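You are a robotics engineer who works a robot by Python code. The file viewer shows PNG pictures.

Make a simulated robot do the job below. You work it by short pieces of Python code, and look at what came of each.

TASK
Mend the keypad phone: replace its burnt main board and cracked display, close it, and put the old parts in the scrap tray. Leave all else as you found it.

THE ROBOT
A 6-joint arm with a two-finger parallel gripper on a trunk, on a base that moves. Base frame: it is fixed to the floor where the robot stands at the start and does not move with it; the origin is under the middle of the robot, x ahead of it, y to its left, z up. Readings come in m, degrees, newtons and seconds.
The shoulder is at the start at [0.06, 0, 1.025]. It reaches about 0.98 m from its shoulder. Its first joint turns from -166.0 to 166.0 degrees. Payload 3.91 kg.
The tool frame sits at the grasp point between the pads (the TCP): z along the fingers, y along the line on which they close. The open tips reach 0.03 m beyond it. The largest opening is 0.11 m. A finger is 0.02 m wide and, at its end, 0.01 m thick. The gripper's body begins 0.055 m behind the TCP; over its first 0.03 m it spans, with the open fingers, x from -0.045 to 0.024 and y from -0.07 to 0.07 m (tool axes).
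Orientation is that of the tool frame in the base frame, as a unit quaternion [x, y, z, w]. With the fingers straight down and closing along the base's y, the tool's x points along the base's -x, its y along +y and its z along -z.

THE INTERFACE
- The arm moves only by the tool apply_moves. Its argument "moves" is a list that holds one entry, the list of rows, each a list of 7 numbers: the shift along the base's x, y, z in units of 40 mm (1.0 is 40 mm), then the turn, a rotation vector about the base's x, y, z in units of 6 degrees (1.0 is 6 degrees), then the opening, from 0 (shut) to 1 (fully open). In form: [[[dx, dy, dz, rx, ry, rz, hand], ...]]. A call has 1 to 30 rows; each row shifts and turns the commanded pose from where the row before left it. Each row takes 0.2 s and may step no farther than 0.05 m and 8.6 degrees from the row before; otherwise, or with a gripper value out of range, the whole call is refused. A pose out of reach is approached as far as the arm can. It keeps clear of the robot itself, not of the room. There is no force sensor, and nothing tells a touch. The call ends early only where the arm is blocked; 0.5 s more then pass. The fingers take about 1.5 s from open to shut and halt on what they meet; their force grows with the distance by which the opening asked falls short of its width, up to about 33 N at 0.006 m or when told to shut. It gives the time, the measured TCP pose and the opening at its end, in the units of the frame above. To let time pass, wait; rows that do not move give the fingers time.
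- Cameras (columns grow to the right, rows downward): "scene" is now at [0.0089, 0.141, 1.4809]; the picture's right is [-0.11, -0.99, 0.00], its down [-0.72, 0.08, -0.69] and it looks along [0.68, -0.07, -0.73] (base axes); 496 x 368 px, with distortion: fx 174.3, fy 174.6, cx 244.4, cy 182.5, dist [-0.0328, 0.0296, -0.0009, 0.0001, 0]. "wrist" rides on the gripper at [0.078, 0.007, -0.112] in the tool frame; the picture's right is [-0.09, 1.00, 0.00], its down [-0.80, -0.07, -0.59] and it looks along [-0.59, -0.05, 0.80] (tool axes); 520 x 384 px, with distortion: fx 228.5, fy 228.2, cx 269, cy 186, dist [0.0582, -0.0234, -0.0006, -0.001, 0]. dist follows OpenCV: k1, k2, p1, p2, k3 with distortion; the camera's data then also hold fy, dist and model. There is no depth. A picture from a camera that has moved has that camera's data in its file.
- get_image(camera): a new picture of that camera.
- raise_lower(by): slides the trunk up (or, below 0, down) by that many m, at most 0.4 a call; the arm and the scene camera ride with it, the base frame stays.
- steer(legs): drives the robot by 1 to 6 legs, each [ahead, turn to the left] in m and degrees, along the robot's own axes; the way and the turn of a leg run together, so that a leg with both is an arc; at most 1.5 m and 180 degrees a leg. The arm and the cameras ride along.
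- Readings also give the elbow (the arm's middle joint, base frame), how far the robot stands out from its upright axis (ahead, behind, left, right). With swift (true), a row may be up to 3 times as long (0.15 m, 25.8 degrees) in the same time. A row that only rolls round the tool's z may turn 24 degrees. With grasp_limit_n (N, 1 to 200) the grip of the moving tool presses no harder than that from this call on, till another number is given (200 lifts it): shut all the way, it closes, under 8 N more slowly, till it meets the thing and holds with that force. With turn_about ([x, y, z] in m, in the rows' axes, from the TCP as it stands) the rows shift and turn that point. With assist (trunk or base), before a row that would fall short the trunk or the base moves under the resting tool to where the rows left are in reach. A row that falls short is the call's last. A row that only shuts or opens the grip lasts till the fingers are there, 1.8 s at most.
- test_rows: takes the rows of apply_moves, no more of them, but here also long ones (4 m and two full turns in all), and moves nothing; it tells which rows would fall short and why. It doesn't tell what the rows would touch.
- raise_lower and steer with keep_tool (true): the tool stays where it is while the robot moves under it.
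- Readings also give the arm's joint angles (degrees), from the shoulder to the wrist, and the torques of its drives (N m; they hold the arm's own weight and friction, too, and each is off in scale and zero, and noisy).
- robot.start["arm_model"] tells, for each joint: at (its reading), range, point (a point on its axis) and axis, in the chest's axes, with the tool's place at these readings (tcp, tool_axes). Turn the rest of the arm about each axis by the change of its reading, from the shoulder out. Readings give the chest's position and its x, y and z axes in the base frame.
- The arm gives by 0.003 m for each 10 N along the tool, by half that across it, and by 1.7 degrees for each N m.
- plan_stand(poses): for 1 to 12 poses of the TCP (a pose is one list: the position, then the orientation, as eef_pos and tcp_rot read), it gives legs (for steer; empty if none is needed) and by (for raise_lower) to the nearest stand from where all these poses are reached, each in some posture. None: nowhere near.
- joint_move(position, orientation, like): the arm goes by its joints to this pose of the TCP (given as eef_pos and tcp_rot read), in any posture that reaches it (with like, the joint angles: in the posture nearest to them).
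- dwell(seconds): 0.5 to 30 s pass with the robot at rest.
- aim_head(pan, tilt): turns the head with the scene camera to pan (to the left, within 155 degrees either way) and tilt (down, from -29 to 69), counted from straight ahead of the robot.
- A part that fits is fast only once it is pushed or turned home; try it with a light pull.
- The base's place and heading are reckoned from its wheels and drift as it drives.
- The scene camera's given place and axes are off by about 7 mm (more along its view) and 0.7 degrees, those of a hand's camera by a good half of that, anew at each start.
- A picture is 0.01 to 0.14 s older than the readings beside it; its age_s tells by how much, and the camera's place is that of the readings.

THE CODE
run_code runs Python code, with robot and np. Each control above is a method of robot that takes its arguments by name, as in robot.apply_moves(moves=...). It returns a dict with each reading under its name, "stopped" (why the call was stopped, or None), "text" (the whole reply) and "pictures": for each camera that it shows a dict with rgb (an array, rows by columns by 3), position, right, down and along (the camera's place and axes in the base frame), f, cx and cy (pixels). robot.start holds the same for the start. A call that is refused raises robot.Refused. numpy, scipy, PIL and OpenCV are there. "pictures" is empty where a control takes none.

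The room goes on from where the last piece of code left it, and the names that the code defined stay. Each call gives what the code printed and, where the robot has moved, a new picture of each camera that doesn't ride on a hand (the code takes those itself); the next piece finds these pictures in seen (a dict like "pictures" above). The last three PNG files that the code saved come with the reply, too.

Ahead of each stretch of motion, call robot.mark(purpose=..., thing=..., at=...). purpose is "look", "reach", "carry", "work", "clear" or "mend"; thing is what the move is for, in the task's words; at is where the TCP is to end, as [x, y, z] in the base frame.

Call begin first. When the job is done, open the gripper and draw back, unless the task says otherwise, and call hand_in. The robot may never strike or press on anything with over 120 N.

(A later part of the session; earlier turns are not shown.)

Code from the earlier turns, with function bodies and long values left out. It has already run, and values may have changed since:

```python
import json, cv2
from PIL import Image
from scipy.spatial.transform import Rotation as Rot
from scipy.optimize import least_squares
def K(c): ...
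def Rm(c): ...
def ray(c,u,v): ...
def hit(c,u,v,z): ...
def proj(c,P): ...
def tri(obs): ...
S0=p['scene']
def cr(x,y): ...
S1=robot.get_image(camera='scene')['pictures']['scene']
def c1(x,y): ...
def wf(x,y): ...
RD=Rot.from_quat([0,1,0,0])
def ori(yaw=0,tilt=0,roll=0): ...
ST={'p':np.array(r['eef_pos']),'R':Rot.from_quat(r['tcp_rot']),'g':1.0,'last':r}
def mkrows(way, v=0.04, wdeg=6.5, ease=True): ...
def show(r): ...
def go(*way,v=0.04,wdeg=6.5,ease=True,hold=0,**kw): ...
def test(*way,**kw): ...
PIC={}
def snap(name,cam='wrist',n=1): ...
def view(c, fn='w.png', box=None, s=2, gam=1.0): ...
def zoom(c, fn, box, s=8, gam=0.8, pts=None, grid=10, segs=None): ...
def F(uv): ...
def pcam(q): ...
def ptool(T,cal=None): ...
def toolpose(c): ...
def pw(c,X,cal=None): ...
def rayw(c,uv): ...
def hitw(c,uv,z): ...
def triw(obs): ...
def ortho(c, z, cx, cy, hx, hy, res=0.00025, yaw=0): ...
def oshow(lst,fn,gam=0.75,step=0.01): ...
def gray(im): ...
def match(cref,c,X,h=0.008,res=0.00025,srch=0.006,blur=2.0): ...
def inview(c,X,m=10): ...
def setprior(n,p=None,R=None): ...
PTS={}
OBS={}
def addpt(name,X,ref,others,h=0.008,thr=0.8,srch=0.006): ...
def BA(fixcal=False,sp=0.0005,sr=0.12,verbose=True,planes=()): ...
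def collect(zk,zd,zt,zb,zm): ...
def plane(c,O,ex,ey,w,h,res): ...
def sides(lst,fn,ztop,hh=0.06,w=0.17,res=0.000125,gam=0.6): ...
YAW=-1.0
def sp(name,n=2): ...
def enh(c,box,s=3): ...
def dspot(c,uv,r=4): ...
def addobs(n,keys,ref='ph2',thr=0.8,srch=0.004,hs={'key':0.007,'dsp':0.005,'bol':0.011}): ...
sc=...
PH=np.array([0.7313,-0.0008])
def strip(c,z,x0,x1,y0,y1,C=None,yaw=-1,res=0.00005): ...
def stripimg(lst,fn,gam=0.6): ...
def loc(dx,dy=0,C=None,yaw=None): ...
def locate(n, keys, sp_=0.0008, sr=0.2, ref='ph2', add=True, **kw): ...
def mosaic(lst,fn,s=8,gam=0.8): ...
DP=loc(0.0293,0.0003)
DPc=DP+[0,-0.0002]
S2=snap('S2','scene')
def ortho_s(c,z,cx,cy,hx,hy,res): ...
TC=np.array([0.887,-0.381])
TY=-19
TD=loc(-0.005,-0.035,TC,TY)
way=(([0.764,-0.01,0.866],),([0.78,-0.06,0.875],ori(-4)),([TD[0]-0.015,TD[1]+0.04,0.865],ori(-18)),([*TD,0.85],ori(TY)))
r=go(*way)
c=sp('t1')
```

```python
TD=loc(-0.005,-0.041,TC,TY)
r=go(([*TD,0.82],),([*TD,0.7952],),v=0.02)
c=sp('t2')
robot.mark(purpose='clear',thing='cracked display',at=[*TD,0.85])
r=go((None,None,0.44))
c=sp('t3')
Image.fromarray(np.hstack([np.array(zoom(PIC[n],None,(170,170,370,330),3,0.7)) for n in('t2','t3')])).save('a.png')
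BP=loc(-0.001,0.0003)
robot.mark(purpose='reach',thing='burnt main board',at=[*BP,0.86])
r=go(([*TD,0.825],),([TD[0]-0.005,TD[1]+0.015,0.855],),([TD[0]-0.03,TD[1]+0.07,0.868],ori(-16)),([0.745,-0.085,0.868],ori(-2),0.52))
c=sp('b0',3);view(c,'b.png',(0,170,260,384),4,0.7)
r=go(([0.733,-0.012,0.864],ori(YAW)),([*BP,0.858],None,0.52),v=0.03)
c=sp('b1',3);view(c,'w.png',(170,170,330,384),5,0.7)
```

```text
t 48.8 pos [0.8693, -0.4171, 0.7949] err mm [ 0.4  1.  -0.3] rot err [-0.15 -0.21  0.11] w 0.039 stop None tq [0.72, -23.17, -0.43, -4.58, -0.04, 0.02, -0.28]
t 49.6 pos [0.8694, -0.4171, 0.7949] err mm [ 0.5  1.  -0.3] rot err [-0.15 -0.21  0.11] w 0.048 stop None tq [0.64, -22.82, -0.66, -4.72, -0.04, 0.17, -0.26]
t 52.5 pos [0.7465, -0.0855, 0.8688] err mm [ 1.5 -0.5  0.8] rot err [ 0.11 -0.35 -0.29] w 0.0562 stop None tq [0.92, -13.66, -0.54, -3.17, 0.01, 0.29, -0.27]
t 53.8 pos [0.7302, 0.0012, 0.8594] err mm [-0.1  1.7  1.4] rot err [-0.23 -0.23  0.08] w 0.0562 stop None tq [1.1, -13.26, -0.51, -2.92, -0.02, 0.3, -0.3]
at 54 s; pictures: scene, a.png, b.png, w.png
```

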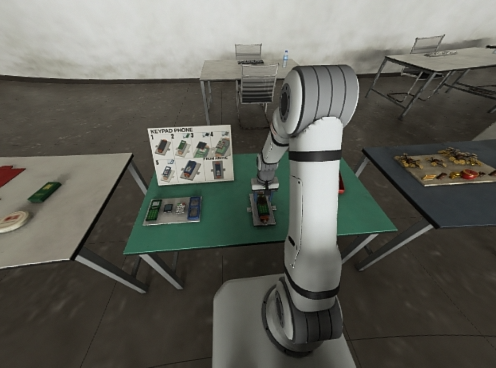

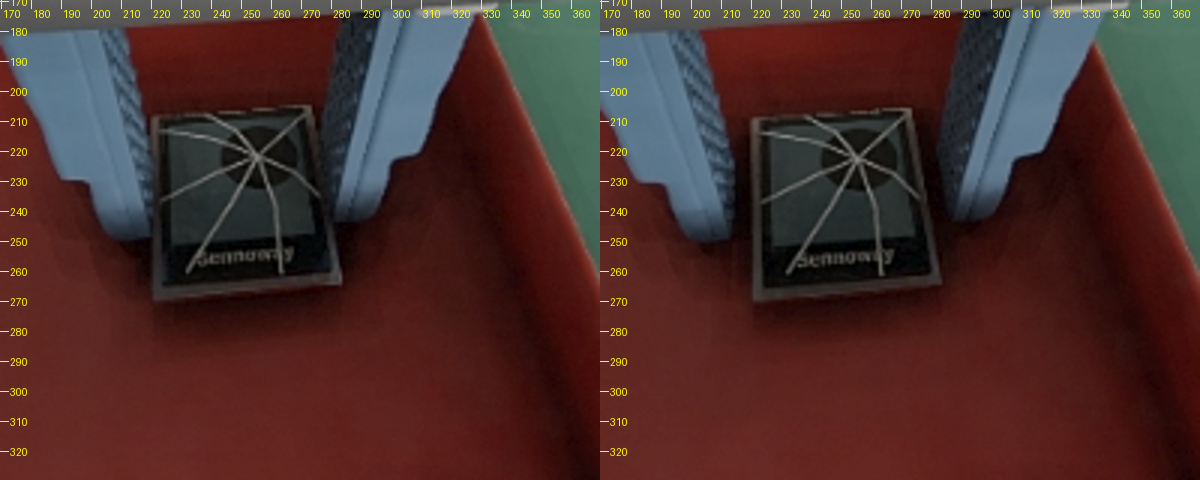

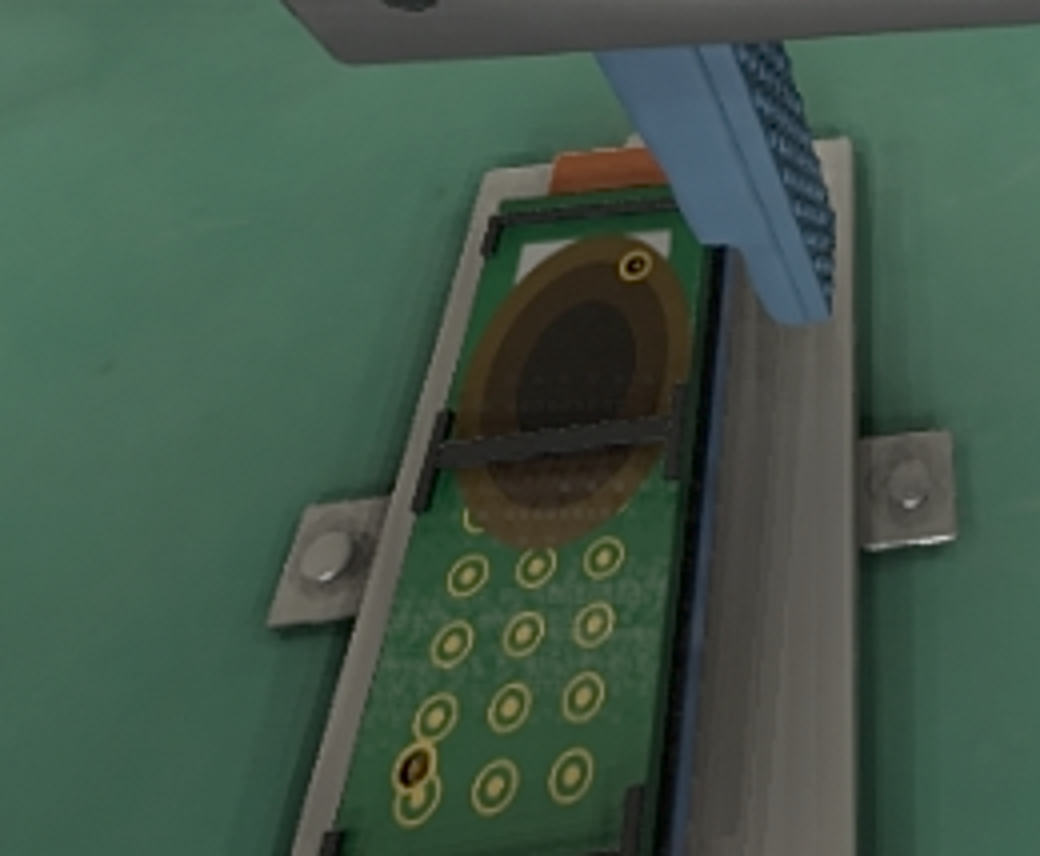

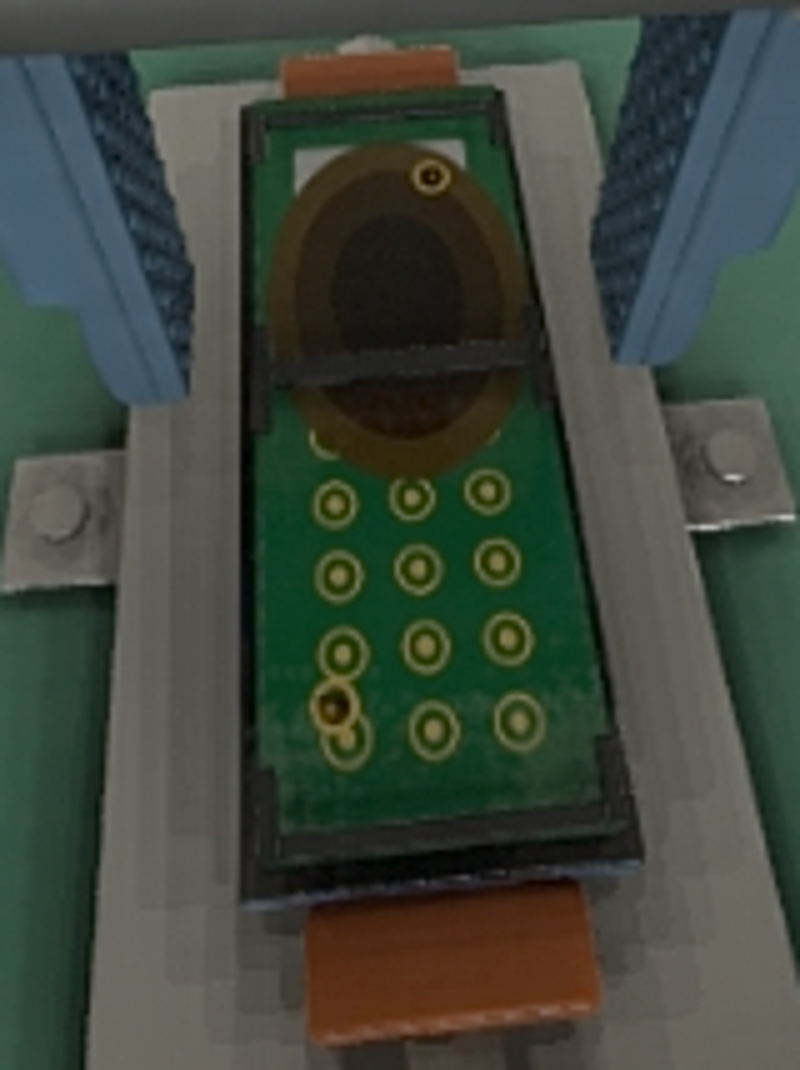

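```python
def ringc(c,X,rad=0.0036,res=0.0001,h=0.0056):
    # centre of a gold ring by correlation with a drawn ring; returns pixel
    X=np.array(X,float)
    for it in range(2):
        im=ortho(c,X[2],X[0],X[1],h+0.002,h+0.002,res).astype(np.float32);g=im[...,0]
        n=int(round(h/res));yy,xx=np.mgrid[-n:n+1,-n:n+1]*res;rr=np.hypot(xx,yy)
        t=(np.exp(-((rr-rad*0.9)/0.0006)**2)+1.2*np.exp(-(rr/0.0012)**2)).astype(np.float32)
        m=cv2.matchTemplate(g,t,cv2.TM_CCOEFF_NORMED);i,j=np.unravel_index(m.argmax(),m.shape);sc=m[i,j]
        if not(0<i<m.shape[0]-1 and 0<j<m.shape[1]-1): return None,0
        di=.5*(m[i-1,j]-m[i+1,j])/(m[i-1,j]-2*m[i,j]+m[i+1,j]);dj=.5*(m[i,j-1]-m[i,j+1])/(m[i,j-1]-2*m[i,j]+m[i,j+1]);k=(m.shape[0]-1)/2
        X=X+[-(i+di-k)*res,-(j+dj-k)*res,0]
    return pw(c,X)[0],sc
for n in('b0','b1','d_up'): addobs(n,['boltL','boltR'],thr=0.7)
for i in range(1,5):
    for j in range(3):
        if (i,j) in((4,0),(1,1)): continue
        k='pad%d%d'%(i,j);X=np.r_[loc(-0.0061-0.0106*i,0.0003+0.0113*(1-j)),0.8022];o={}
        for n in('b0','b1','d1','d2','d_grip','d_up'):
            if inview(PIC[n],X,12):
                uv,sc=ringc(PIC[n],X)
                if sc>0.55:o[n]=uv
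        PTS[k]=X;OBS[k]=o;print(k,len(o),round(float(sc),2),end='; ')
print()
for n in('b0','b1','d1','d2','d_grip','d_up','kp1','kp2','kp3','kp_grip'):
    for k in('tab0','tab1','tab2','tab3'):
        if inview(PIC[n],PTS[k],8):
            u,sc=dspot(PIC[n],pw(PIC[n],PTS[k])[0],3)
            if sc<-2.2 and np.linalg.norm(u-pw(PIC[n],PTS[k])[0])<2.5:OBS[k][n]=u
BA(planes=('key','tab','pad'))
for k in PTS:
    if k[:3] in('pad','bol'):print(k,PTS[k],np.round((Rot.from_euler('z',1,degrees=True).apply(PTS[k]-np.r_[PH,0]))*1e3,2))
oshow([(PIC[n],PTS['pad21'][2],*PH,0.072,0.032,0.00015,-1) for n in('b1','b0','d1')],'w.png',gam=0.6)
```

```text
pad10 6 0.81; pad12 6 0.79; pad20 6 0.82; pad21 6 0.79; pad22 6 0.77; pad30 6 0.62; pad31 6 0.78; pad32 6 0.8; pad41 3 0.78; pad42 3 0.82; 
mount dt mm [-3.8213 -0.8478 -0.5983] drot [-0.0228  0.0638 -0.1382] finger [-0.4233 -0.1497] sd [0.3674 0.2378 0.7635] [0.0688 0.1339 0.0589]
W1 12 dp [0.09 0.2  0.14] dr [ 0.06 -0.   -0.04] rms 0.23
b0 13 dp [ 0.14 -0.1  -0.06] dr [0.02 0.05 0.01] rms 0.06
b1 13 dp [ 0.5  -0.51 -0.23] dr [-0.09  0.03 -0.08] rms 0.07
cov_grip 11 dp [-0.33 -0.18  0.15] dr [0.07 0.04 0.  ] rms 0.09
cov_m1 4 dp [ 0.63 -0.07 -0.05] dr [ 0.01 -0.05 -0.04] rms 0.08
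cov_m2 4 dp [-0.    0.16 -0.02] dr [ 0.05 -0.    0.02] rms 0.07
cov_m5 4 dp [-0.1   0.16 -0.08] dr [0.05 0.02 0.05] rms 0.07
cov_pre 11 dp [ 0.4   0.13 -0.03] dr [0.06 0.04 0.05] rms 0.05
d1 15 dp [-0.38  0.19  0.18] dr [ 0.01 -0.11  0.  ] rms 0.12
d2 13 dp [-0.68  0.2   0.42] dr [-0.01 -0.17  0.01] rms 0.11
d_grip 13 dp [-0.13  0.22  0.03] dr [0.02 0.03 0.07] rms 0.07
d_up 11 dp [ 0.49  0.26 -0.54] dr [-0.05  0.02  0.02] rms 0.08
kp1 10 dp [-0.41 -0.66 -0.46] dr [-0.02 -0.01 -0.05] rms 0.08
kp2 10 dp [ 0.07 -0.08  0.06] dr [-0.03 -0.   -0.04] rms 0.05
kp3 10 dp [ 0.17 -0.09  0.41] dr [ 0.03 -0.02 -0.02] rms 0.04
kp_grip 11 dp [ 0.17  0.38 -0.38] dr [-0.07 -0.02 -0.09] rms 0.1
mat0 5 dp [-0.05 -0.26  0.12] dr [-0.1   0.01 -0.02] rms 0.07
op1 13 dp [-0.33  0.1  -0.06] dr [ 0.04  0.03 -0.01] rms 0.05
op2 14 dp [-0.07 -0.01  0.01] dr [-0.02 -0.04  0.09] rms 0.16
ph0 16 dp [ 0.44 -0.1  -0.12] dr [-0.05 -0.   -0.02] rms 0.24
ph1 11 dp [-0.75  0.21  0.26] dr [0.01 0.02 0.03] rms 0.14
ph2 14 dp [-0.02 -0.81  0.11] dr [ 0.03  0.04 -0.  ] rms 0.11
boltL [0.7324 0.0607 0.7615] [  0.06  61.48 761.5 ]
boltR [ 0.7307 -0.0631  0.7607] [  0.49 -62.28 760.73]
pad10 [0.715  0.011  0.8031] [-16.5   11.52 803.06]
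pad12 [ 0.7146 -0.0116  0.8031] [-16.49 -11.05 803.08]
pad20 [0.7049 0.0112 0.8031] [-26.64  11.53 803.13]
pad21 [ 0.7047 -0.0001  0.8031] [-26.62   0.25 803.12]
pad22 [ 0.7045 -0.0114  0.8031] [-26.62 -11.07 803.12]
pad30 [0.6946 0.0114 0.8031] [-36.93  11.57 803.06]
pad31 [0.6946 0.     0.8031] [-36.75   0.2  803.06]
pad32 [ 0.6944 -0.0112  0.8031] [-36.73 -11.06 803.08]
pad41 [0.6845 0.0002 0.8031] [-46.85   0.18 803.06]
pad42 [ 0.6843 -0.0111  0.803 ] [-46.86 -11.11 803.05]
at 54 s; pictures: w.png
```

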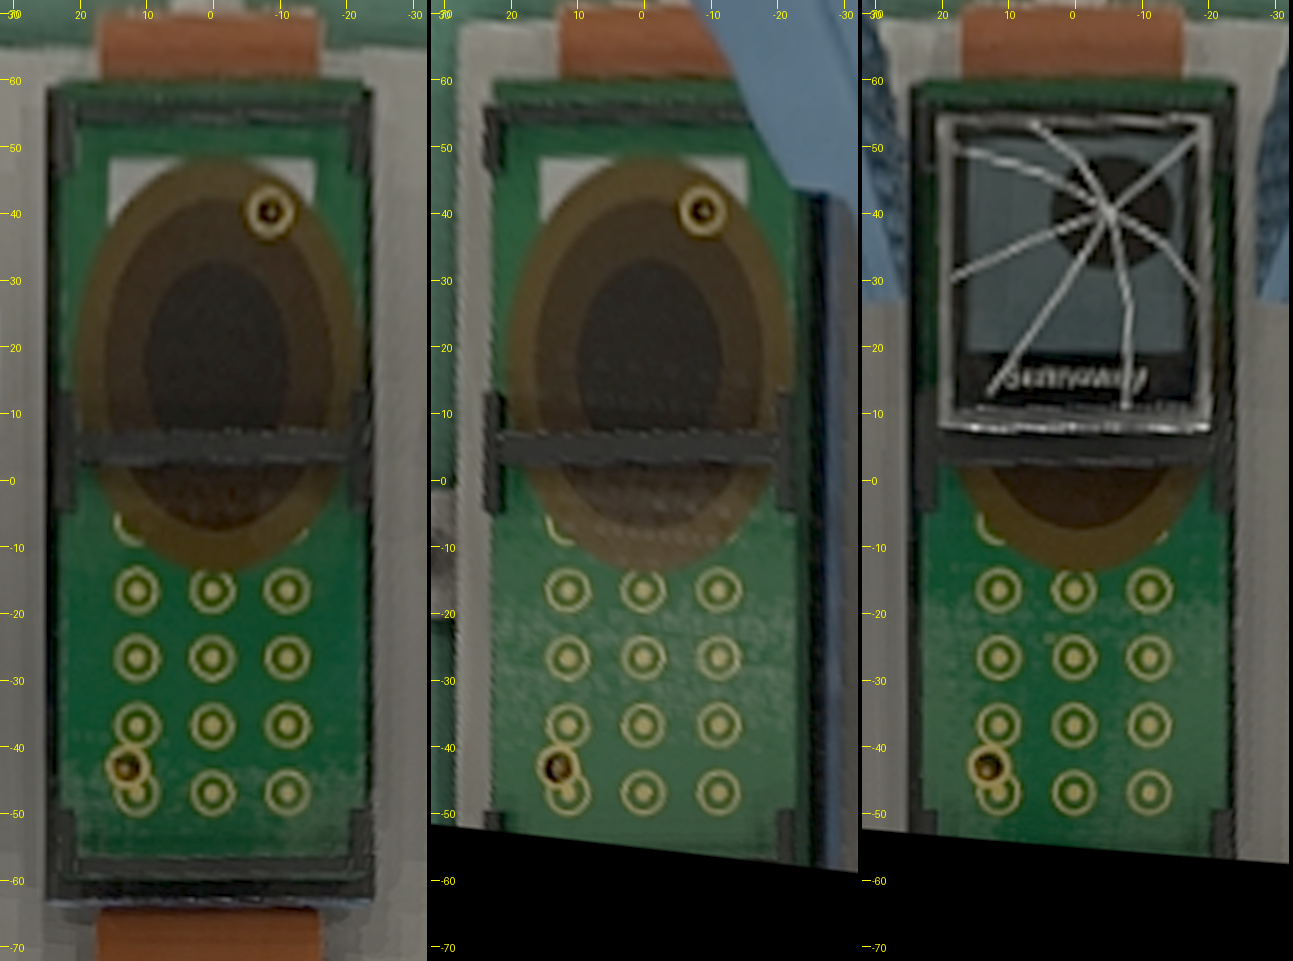

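```python
PADS=[k for k in PTS if k.startswith('pad')]
def locate2(n,rings=True,keys=('boltL','boltR'),ref='b1',**kw):
    c=PIC[n]
    if rings:
        for k in PADS:
            if inview(c,PTS[k],12):
                uv,sc=ringc(c,PTS[k])
                if sc>0.55:OBS[k][n]=uv
    for k in('tab0','tab1','tab2','tab3'):
        if inview(c,PTS[k],8):
            u,sc=dspot(c,pw(c,PTS[k])[0],3)
            if sc<-2.2 and np.linalg.norm(u-pw(c,PTS[k])[0])<2.5:OBS[k][n]=u
    return locate(n,list(keys),ref=ref,thr=0.7,**kw)
c=PIC['b1'];print(c['P']+c['R'].apply([0,0,.03])+[0,0,.03]-c['cmd'])
BPc=loc(-0.0006,0.0000)
robot.mark(purpose='reach',thing='burnt main board',at=[*BPc,0.8312])
r=go(([*BPc,0.842],None,0.49),([*BPc,0.8312],),v=0.008)
c=sp('b2');locate2('b2')
r=go((None,None,0.0),grasp_limit_n=28)
c=sp('b_grip',3);locate2('b_grip');BPG=ST['p'].copy()
if 0.042<r['width']<0.048:
    robot.mark(purpose='work',thing='burnt main board',at=[*BPc,0.847])
    r=go(([*BPc,0.847],),v=0.003)
    c=sp('b_up',3)
    Image.fromarray(np.hstack([np.array(zoom(PIC[n],None,(190,170,330,384),5,0.7)) for n in('b_grip','b_up')])).save('w.png')
```

```text
[0.0008 0.0007 0.0004]
t 55.0 pos [0.731, 0.001, 0.8301] err mm [ 0.3  1.8 -1.1] rot err [-0.12 -0.11  0.08] w 0.054 stop None tq [0.62, -14.24, -0.46, -2.61, -0.04, 0.07, -0.25]
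b2 13 P [0.7313 0.0001 0.8312] tip [0.7312 0.     0.8012] vs cmd mm [0.51 0.83 0.04] rot [-0.04  0.13 -0.11] rms 0.04
t 56.0 pos [0.7315, 0.001, 0.8299] err mm [ 0.8  1.8 -1.3] rot err [-0.12 -0.11  0.08] w 0.0454 stop None tq [0.46, -14.28, -0.58, -2.43, -0.02, 0.04, -0.26]
b_grip 13 P [ 0.7316 -0.0005  0.8307] tip [ 0.7316 -0.0004  0.8007] vs cmd mm [ 0.87  0.4  -0.52] rot [ 0.17 -0.01  0.03] rms 0.08
t 57.7 pos [0.7303, 0.001, 0.8468] err mm [-0.4  1.8 -0.2] rot err [-0.12 -0.11  0.08] w 0.0453 stop None tq [0.92, -13.97, -0.34, -2.91, -0.05, 0.29, -0.32]
at 58 s; pictures: scene, w.png
```

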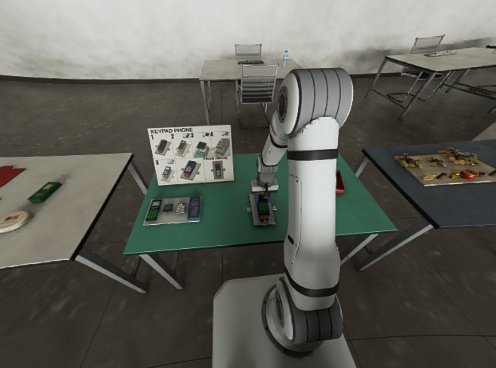

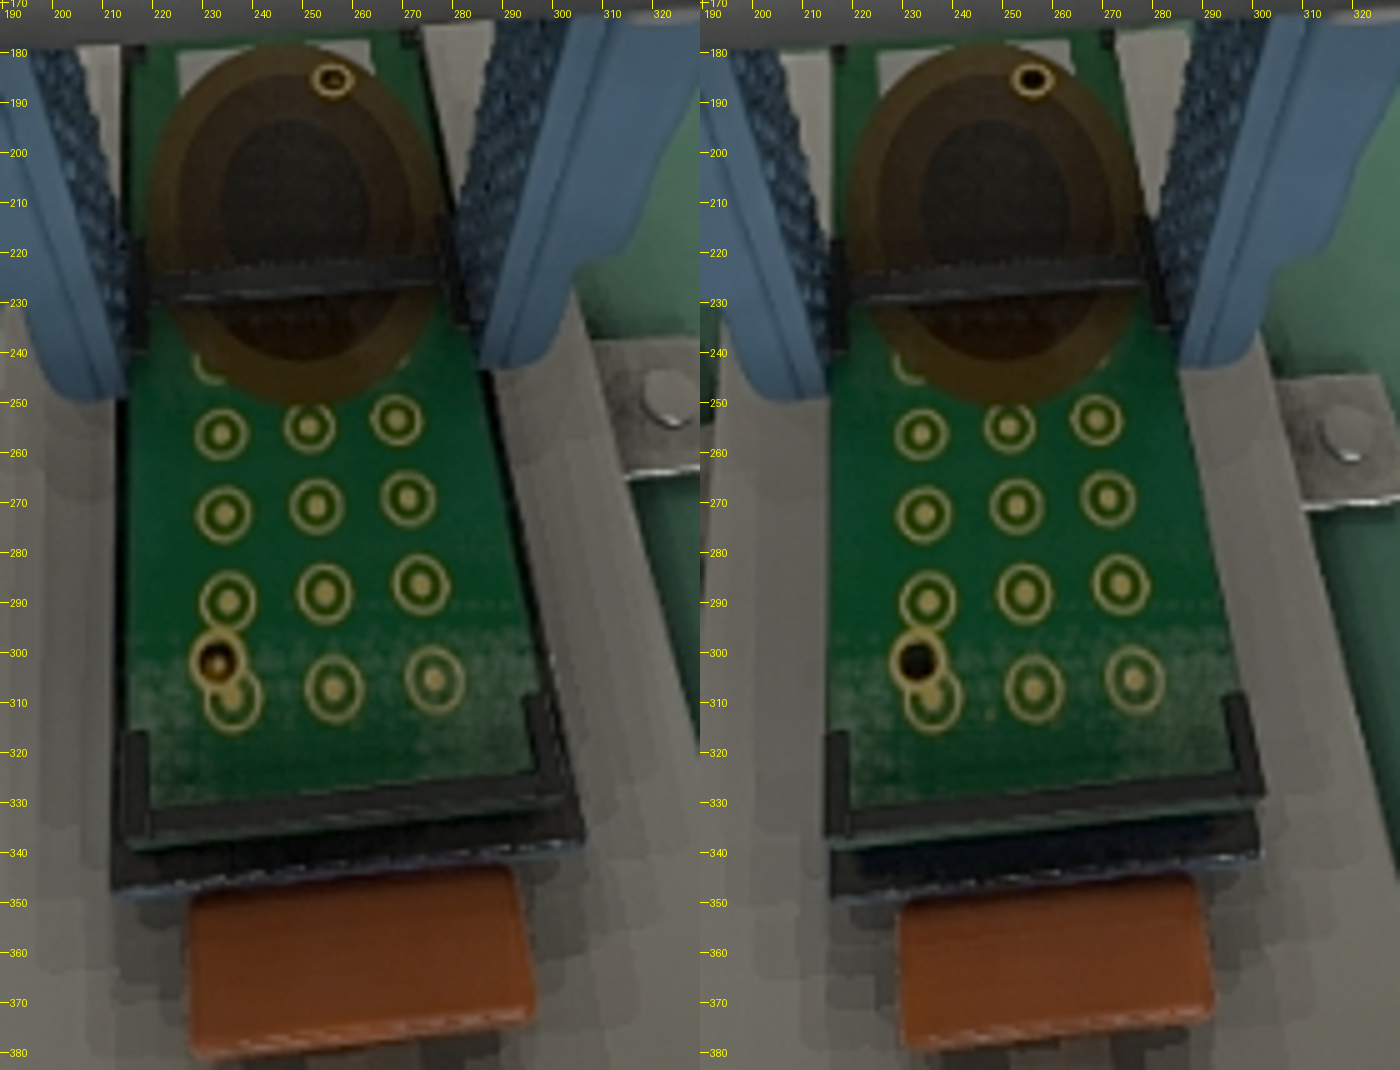

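```python
TB=loc(-0.003,0.036,TC,TY);print(TB)
robot.mark(purpose='carry',thing='burnt main board to the scrap tray',at=[*TB,0.7952])
r=go(([0.734,-0.008,0.864],),([0.755,-0.055,0.874],ori(-4)),([TB[0]-0.018,TB[1]+0.04,0.865],ori(-17)),([*TB,0.845],ori(-17.5)),([*TB,0.828],))
c=sp('t4');view(c,'a.png',None,2,0.8)
oshow([(PIC[n],0.787,*TC,0.11,0.11,0.0004,TY) for n in('t4',)],'b.png',step=0.02)
```

```text
[ 0.8959 -0.346 ]
t 60.7 pos [0.8964, -0.3441, 0.8283] err mm [0.5 1.9 0.3] rot err [ 0.23 -0.03  0.25] w 0.0453 stop None tq [0.39, -22.58, -0.58, -4.72, -0.05, 0.21, -0.25]
at 61 s; pictures: scene, a.png, b.png
```

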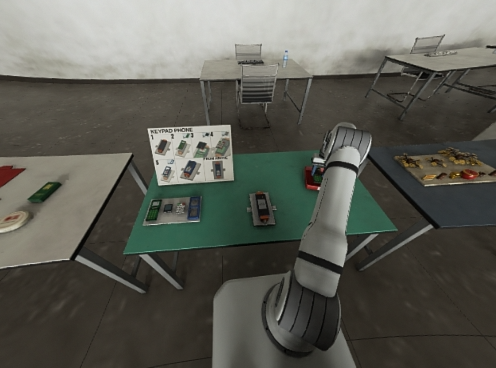

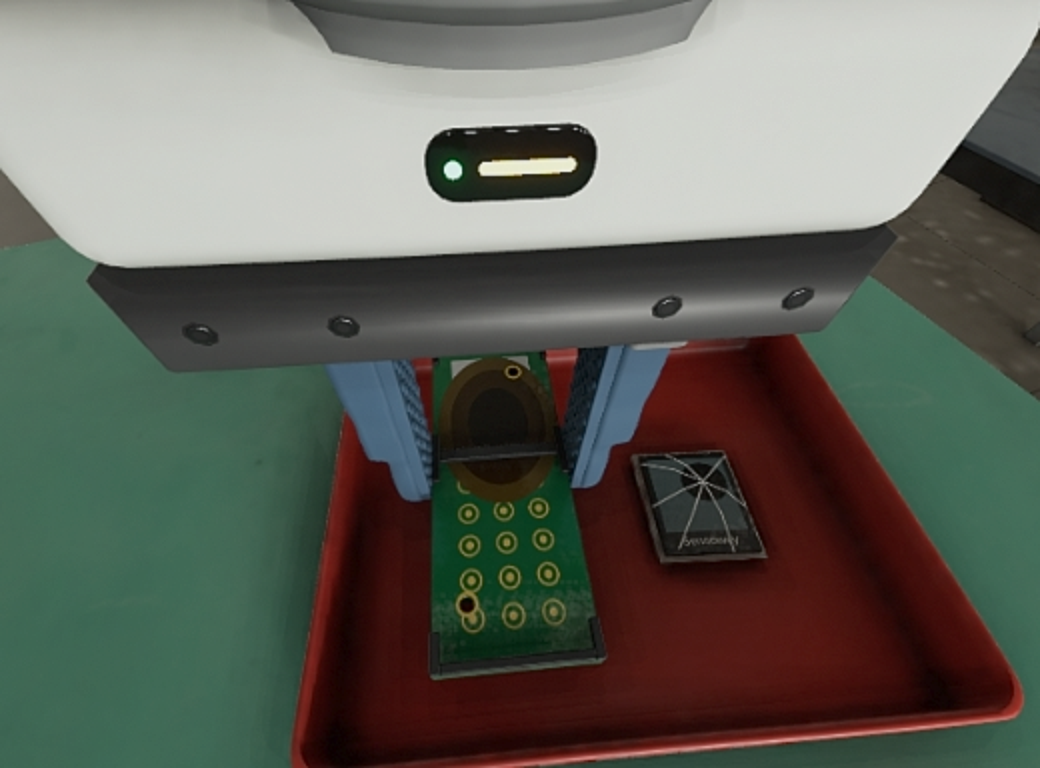

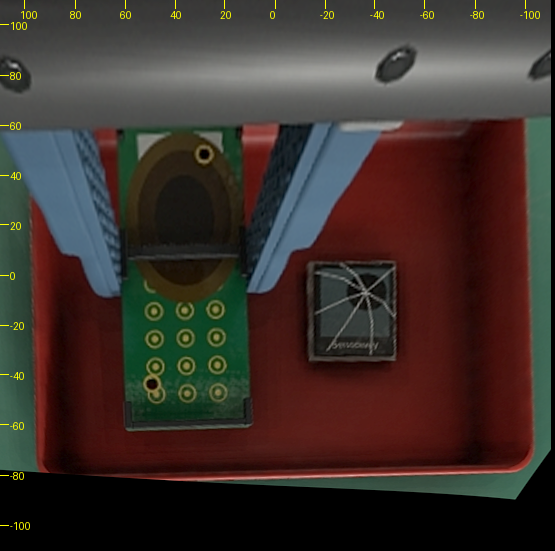

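```python
r=go(([*TB,0.803],),([*TB,0.7951],),v=0.015)
robot.mark(purpose='clear',thing='burnt main board',at=[*TB,0.85])
r=go((None,None,0.49))
c=sp('t5');view(c,'a.png',(140,160,420,384),3,0.7)
robot.mark(purpose='reach',thing='new main board',at=[0.766,0.526,0.85])
r=go(([*TB,0.825],),([TB[0]-0.005,TB[1]+0.012,0.855],),([TB[0]-0.03,TB[1]+0.07,0.87],ori(-14)),([0.755,-0.06,0.875],ori(-2),0.52),([0.745,0.0,0.875],ori(-1)))
c=sp('e1',3);view(c,'w.png',(170,170,330,384),5,0.5)
# new board's pose from the pictures already taken
BM=np.array([0.766,0.527])
oshow([(PIC[n],0.7752,*BM,0.072,0.032,0.00016,-1) for n in('kp_m4','kp_m1','cov_m5')],'b.png',gam=0.7)
```

```text
t 61.9 pos [0.8974, -0.3438, 0.7957] err mm [1.5 2.2 0.6] rot err [ 0.21 -0.15  0.14] w 0.0453 stop None tq [0.47, -22.72, -0.54, -4.45, -0.03, 0.29, -0.29]
t 62.4 pos [0.8976, -0.3437, 0.7955] err mm [1.7 2.3 0.4] rot err [ 0.23 -0.03 -0.33] w 0.0539 stop None tq [0.53, -22.2, -0.64, -4.54, -0.04, 0.21, -0.31]
t 65.4 pos [0.745, 0.001, 0.8748] err mm [ 0.   1.  -0.2] rot err [-0.   -0.23 -0.15] w 0.0571 stop None tq [0.85, -13.09, -0.47, -3.24, 0.03, 0.28, -0.29]
at 65 s; pictures: scene, a.png, w.png, b.png
```

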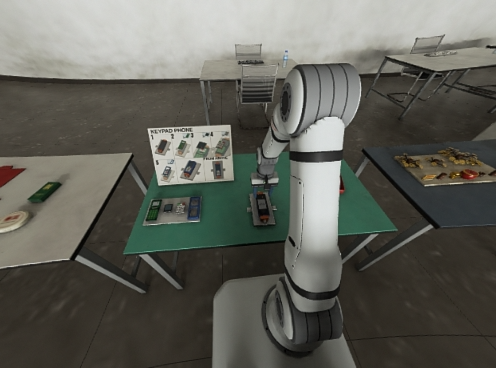

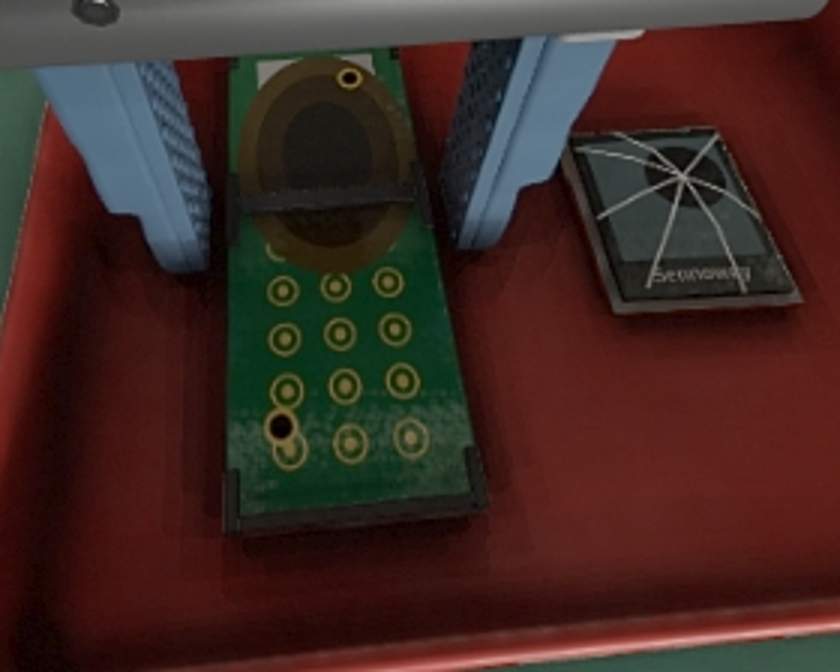

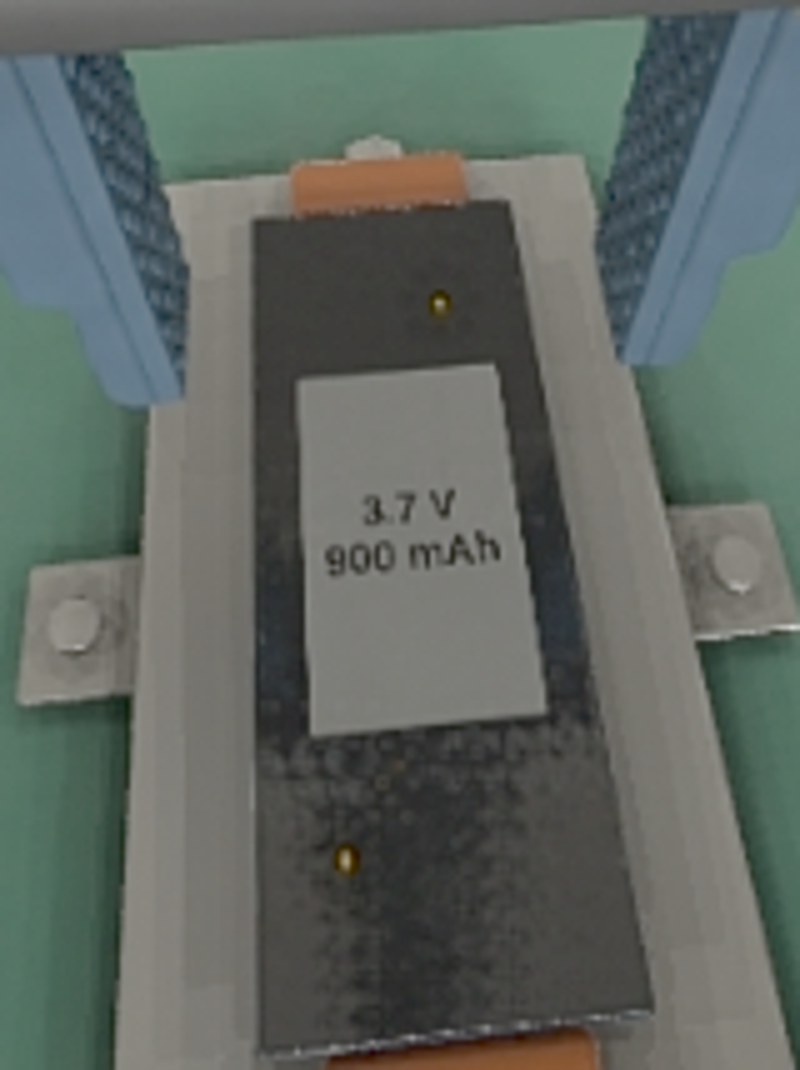

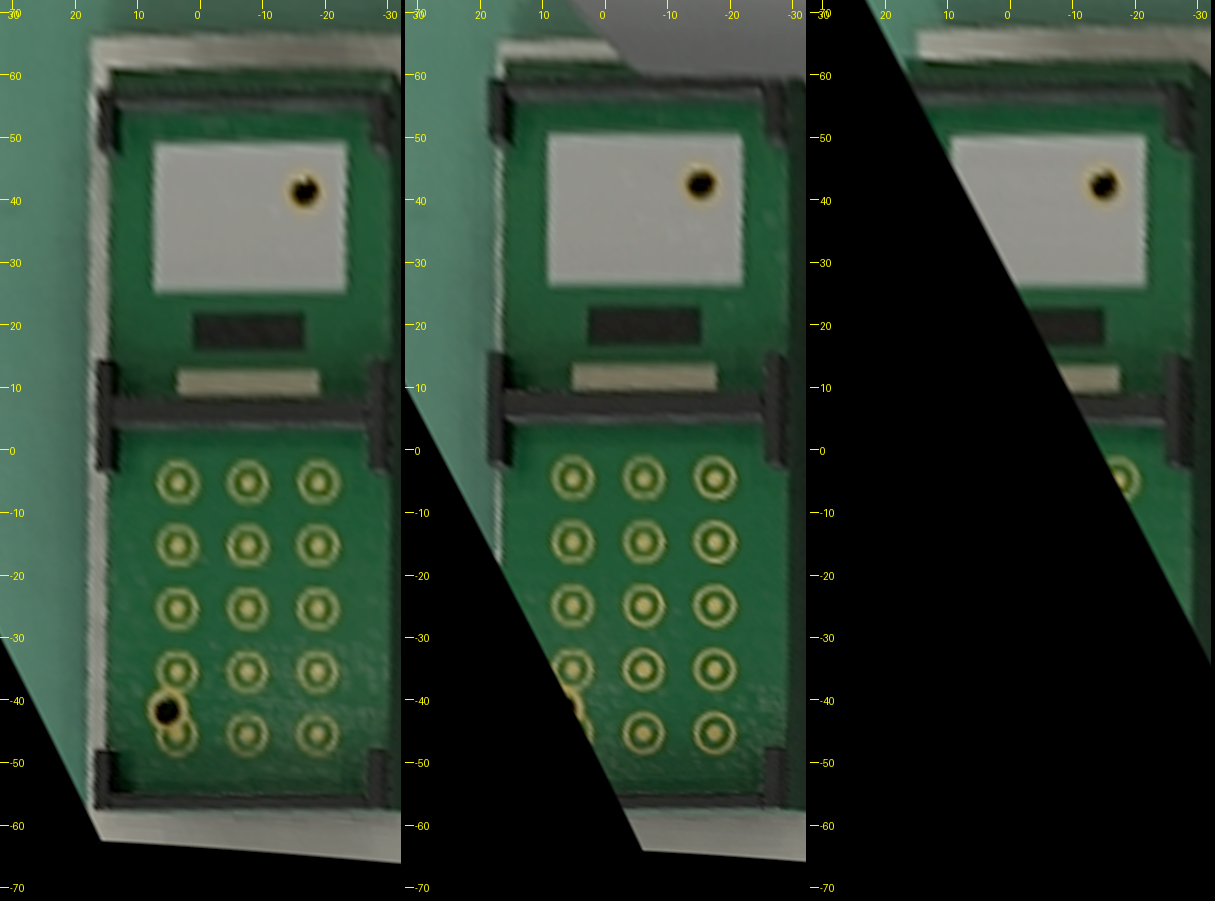

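```python
locate2('e1',rings=False)
BM=np.array([0.7668,0.5192])
robot.mark(purpose='reach',thing='new main board',at=[*BM,0.804])
r=go(([0.748,0.08,0.875],),([0.765,0.47,0.858],),([BM[0],BM[1]-0.003,0.84],None,0.52),([*BM,0.83],))
c=sp('nb1',3);view(c,'w.png',(170,170,330,384),5,0.7)
PADM={(i,j):np.array([-0.01645-0.01014*(i-1),0.0113*(1-j),0]) for i in range(5) for j in range(3) if (i,j)!=(4,0)}
def boardfit(c,C,z,yaw,free=(0,1,2,5),skip=()):
    # board frame: origin at the centre of its top; returns pose in the base frame of that picture
    x=np.array([C[0],C[1],z,0,0,np.radians(yaw)])
    for it in range(2):
        M=[];U=[]
        for k,m in PADM.items():
            if k in skip: continue
            X=x[:3]+Rot.from_rotvec(x[3:]).apply(m)
            if inview(c,X,12):
                uv,sc=ringc(c,X)
                if sc>0.55:M.append(m);U.append(uv)
        M=np.array(M);U=np.array(U);fr=list(free)
        def f(y):
            xx=x.copy();xx[fr]=y;return (pw(c,xx[:3]+Rot.from_rotvec(xx[3:]).apply(M))-U).ravel()
        s=least_squares(f,x[fr],x_scale=1e-3,loss='soft_l1',f_scale=0.2);x[fr]=s.x
    T=c['R'].inv().apply(x[:3]-c['P']);Rr=np.degrees((c['R'].inv()*Rot.from_rotvec(x[3:])*RD).as_rotvec())
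    print(len(M),'board',x[:3],np.round(np.degrees(x[3:]),2),'rms',np.round(np.sqrt((s.fun**2).mean()),2),'in tool mm',np.round(T*1e3,2),np.round(Rr,2))
    return x
xo=boardfit(PIC['b_grip'],loc(0,0.0002),0.8031,-1,skip=((0,0),(0,1),(0,2),(1,1)))
xo=boardfit(PIC['b1'],loc(0,0.0002),0.8031,-1,skip=((0,0),(0,1),(0,2),(1,1)))
xn=boardfit(PIC['nb1'],BM,0.776,-1)
xn2=boardfit(PIC['kp_m4'],BM,0.776,-1)
xn2=boardfit(PIC['kp_m1'],BM+[0.001,0.001],0.776,-1)
```

```text
e1 4 P [0.746  0.0003 0.8747] tip [0.746  0.0003 0.8447] vs cmd mm [ 1.02  0.29 -0.31] rot [-0.05 -0.12 -0.15] rms 0.06
t 69.0 pos [0.7667, 0.5215, 0.83] err mm [-0.1  2.3  0. ] rot err [-0.   -0.23 -0.15] w 0.0571 stop None tq [0.8, -22.38, -0.39, -4.41, 0.08, 0.06, -0.28]
10 board [ 0.7314 -0.0005  0.8027] [ 0.    0.   -0.88] rms 0.08 in tool mm [ 0.2  -0.13 27.94] [ 0.17  0.01 -0.08]
10 board [ 0.7313 -0.0005  0.8031] [ 0.    0.   -0.85] rms 0.07 in tool mm [-0.16 -0.57 55.38] [-0.22  0.07 -0.21]
14 board [0.7676 0.5194 0.7746] [ 0.   0.  -0.8] rms 0.08 in tool mm [-1.06 -1.19 55.33] [-0.    0.09 -0.31]
14 board [0.7673 0.5198 0.7746] [ 0.    0.   -1.16] rms 0.14 in tool mm [  3.42 128.69  63.01] [-0.03  0.1   0.16]
13 board [0.7673 0.52   0.7762] [ 0.    0.   -1.02] rms 0.05 in tool mm [  2.91 126.19  32.18] [0.02 0.12 0.07]
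at 69 s; pictures: scene, w.png
```

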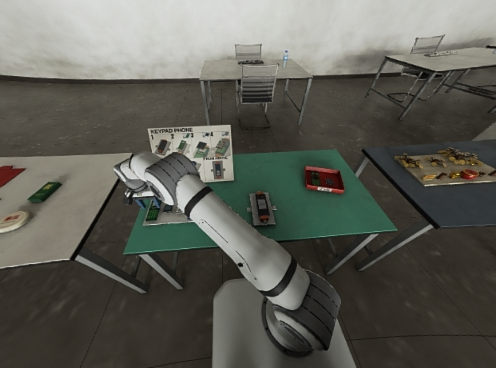

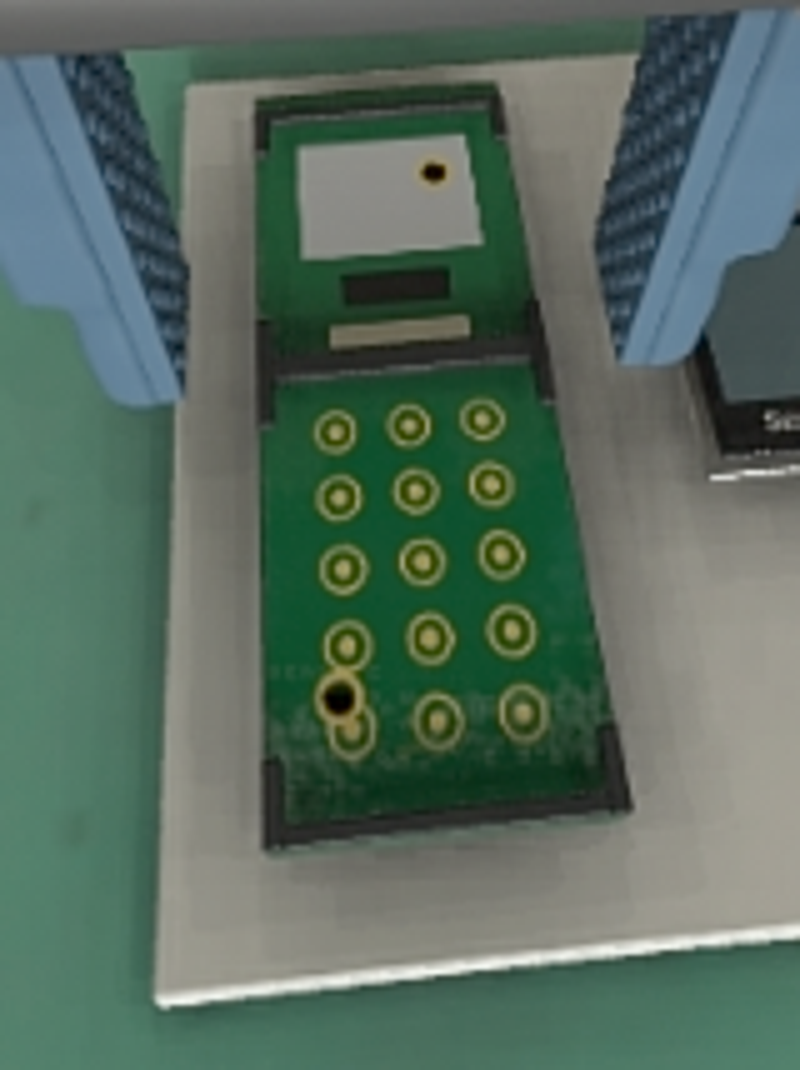

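```python
NB=ST['p']+[0.0012,-0.0010,-0.0273]
r=go((NB+[0,0,0.01],ori(-0.8),0.475),(NB,),v=0.008)
c=sp('nb2');xn=boardfit(c,xn[:2],xn[2],-0.8)
r=go((None,None,0.0),grasp_limit_n=28)
c=sp('nb3');xn=boardfit(c,xn[:2],xn[2],-0.8)
view(c,'w.png',(170,170,330,384),5,0.7)
```

```text
t 70.2 pos [0.7686, 0.5196, 0.8035] err mm [0.6 1.4 0.8] rot err [ 0.11 -0.23  0.11] w 0.052 stop None tq [0.57, -22.67, -0.55, -4.2, -0.04, 0.05, -0.26]
14 board [0.7675 0.5196 0.7751] [ 0.    0.   -1.02] rms 0.08 in tool mm [ 0.6   0.41 28.44] [0.05 0.15 0.3 ]
t 71.0 pos [0.7687, 0.5197, 0.8035] err mm [0.7 1.5 0.8] rot err [ 0.11 -0.12  0.11] w 0.0454 stop None tq [0.54, -21.72, -0.38, -4.68, -0.1, 0.19, -0.2]
14 board [0.7676 0.5191 0.7754] [ 0.    0.   -0.84] rms 0.07 in tool mm [ 0.52 -0.12 28.09] [0.03 0.11 0.12]
at 71 s; pictures: scene, w.png
```

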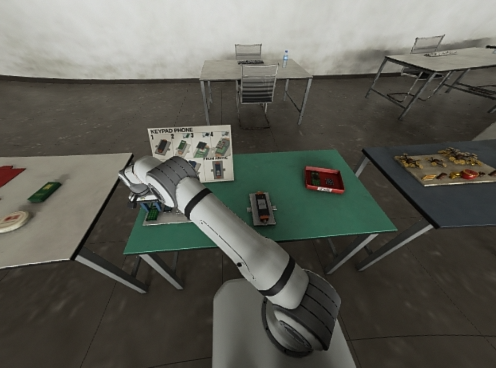

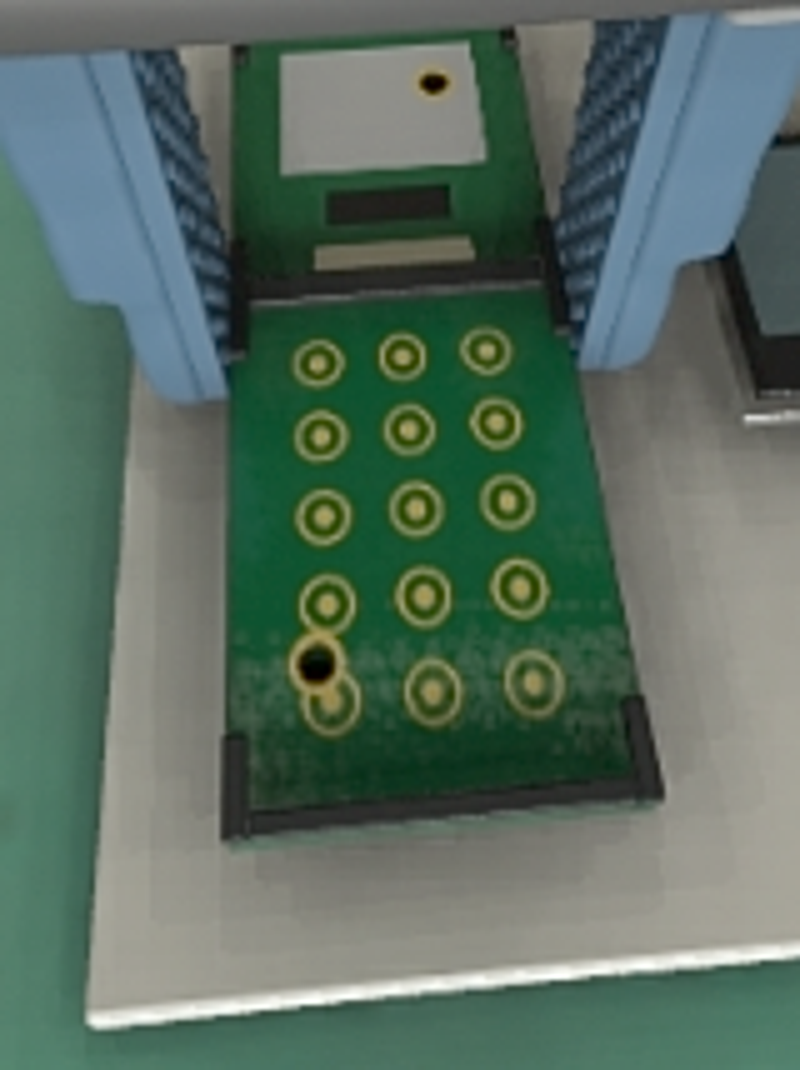

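```python
robot.mark(purpose='carry',thing='new main board',at=[*BPG])
H=BPG+[0,-0.0004,0.013]
r=go((NB+[0,0,0.012],),([0.766,0.51,0.845],),([0.76,0.46,0.865],),([0.735,0.06,0.872],ori(-0.9)),([H[0],H[1]+0.004,0.86],),(H,))
c=sp('nb4',3)
oshow([(PIC[n],0.7955,*PH,0.09,0.08,0.00033,-1) for n in('b_grip','b_up','nb4')],'a.png',gam=0.6)
view(c,'w.png',(150,170,350,384),4,0.7)
```

```text
t 74.9 pos [0.7307, 0.0012, 0.844] err mm [-0.   2.4 -0.2] rot err [ 0.11 -0.12  0.21] w 0.0453 stop None tq [0.24, -13.37, -0.38, -2.38, -0.13, 0.17, -0.21]
at 75 s; pictures: scene, a.png, w.png
```

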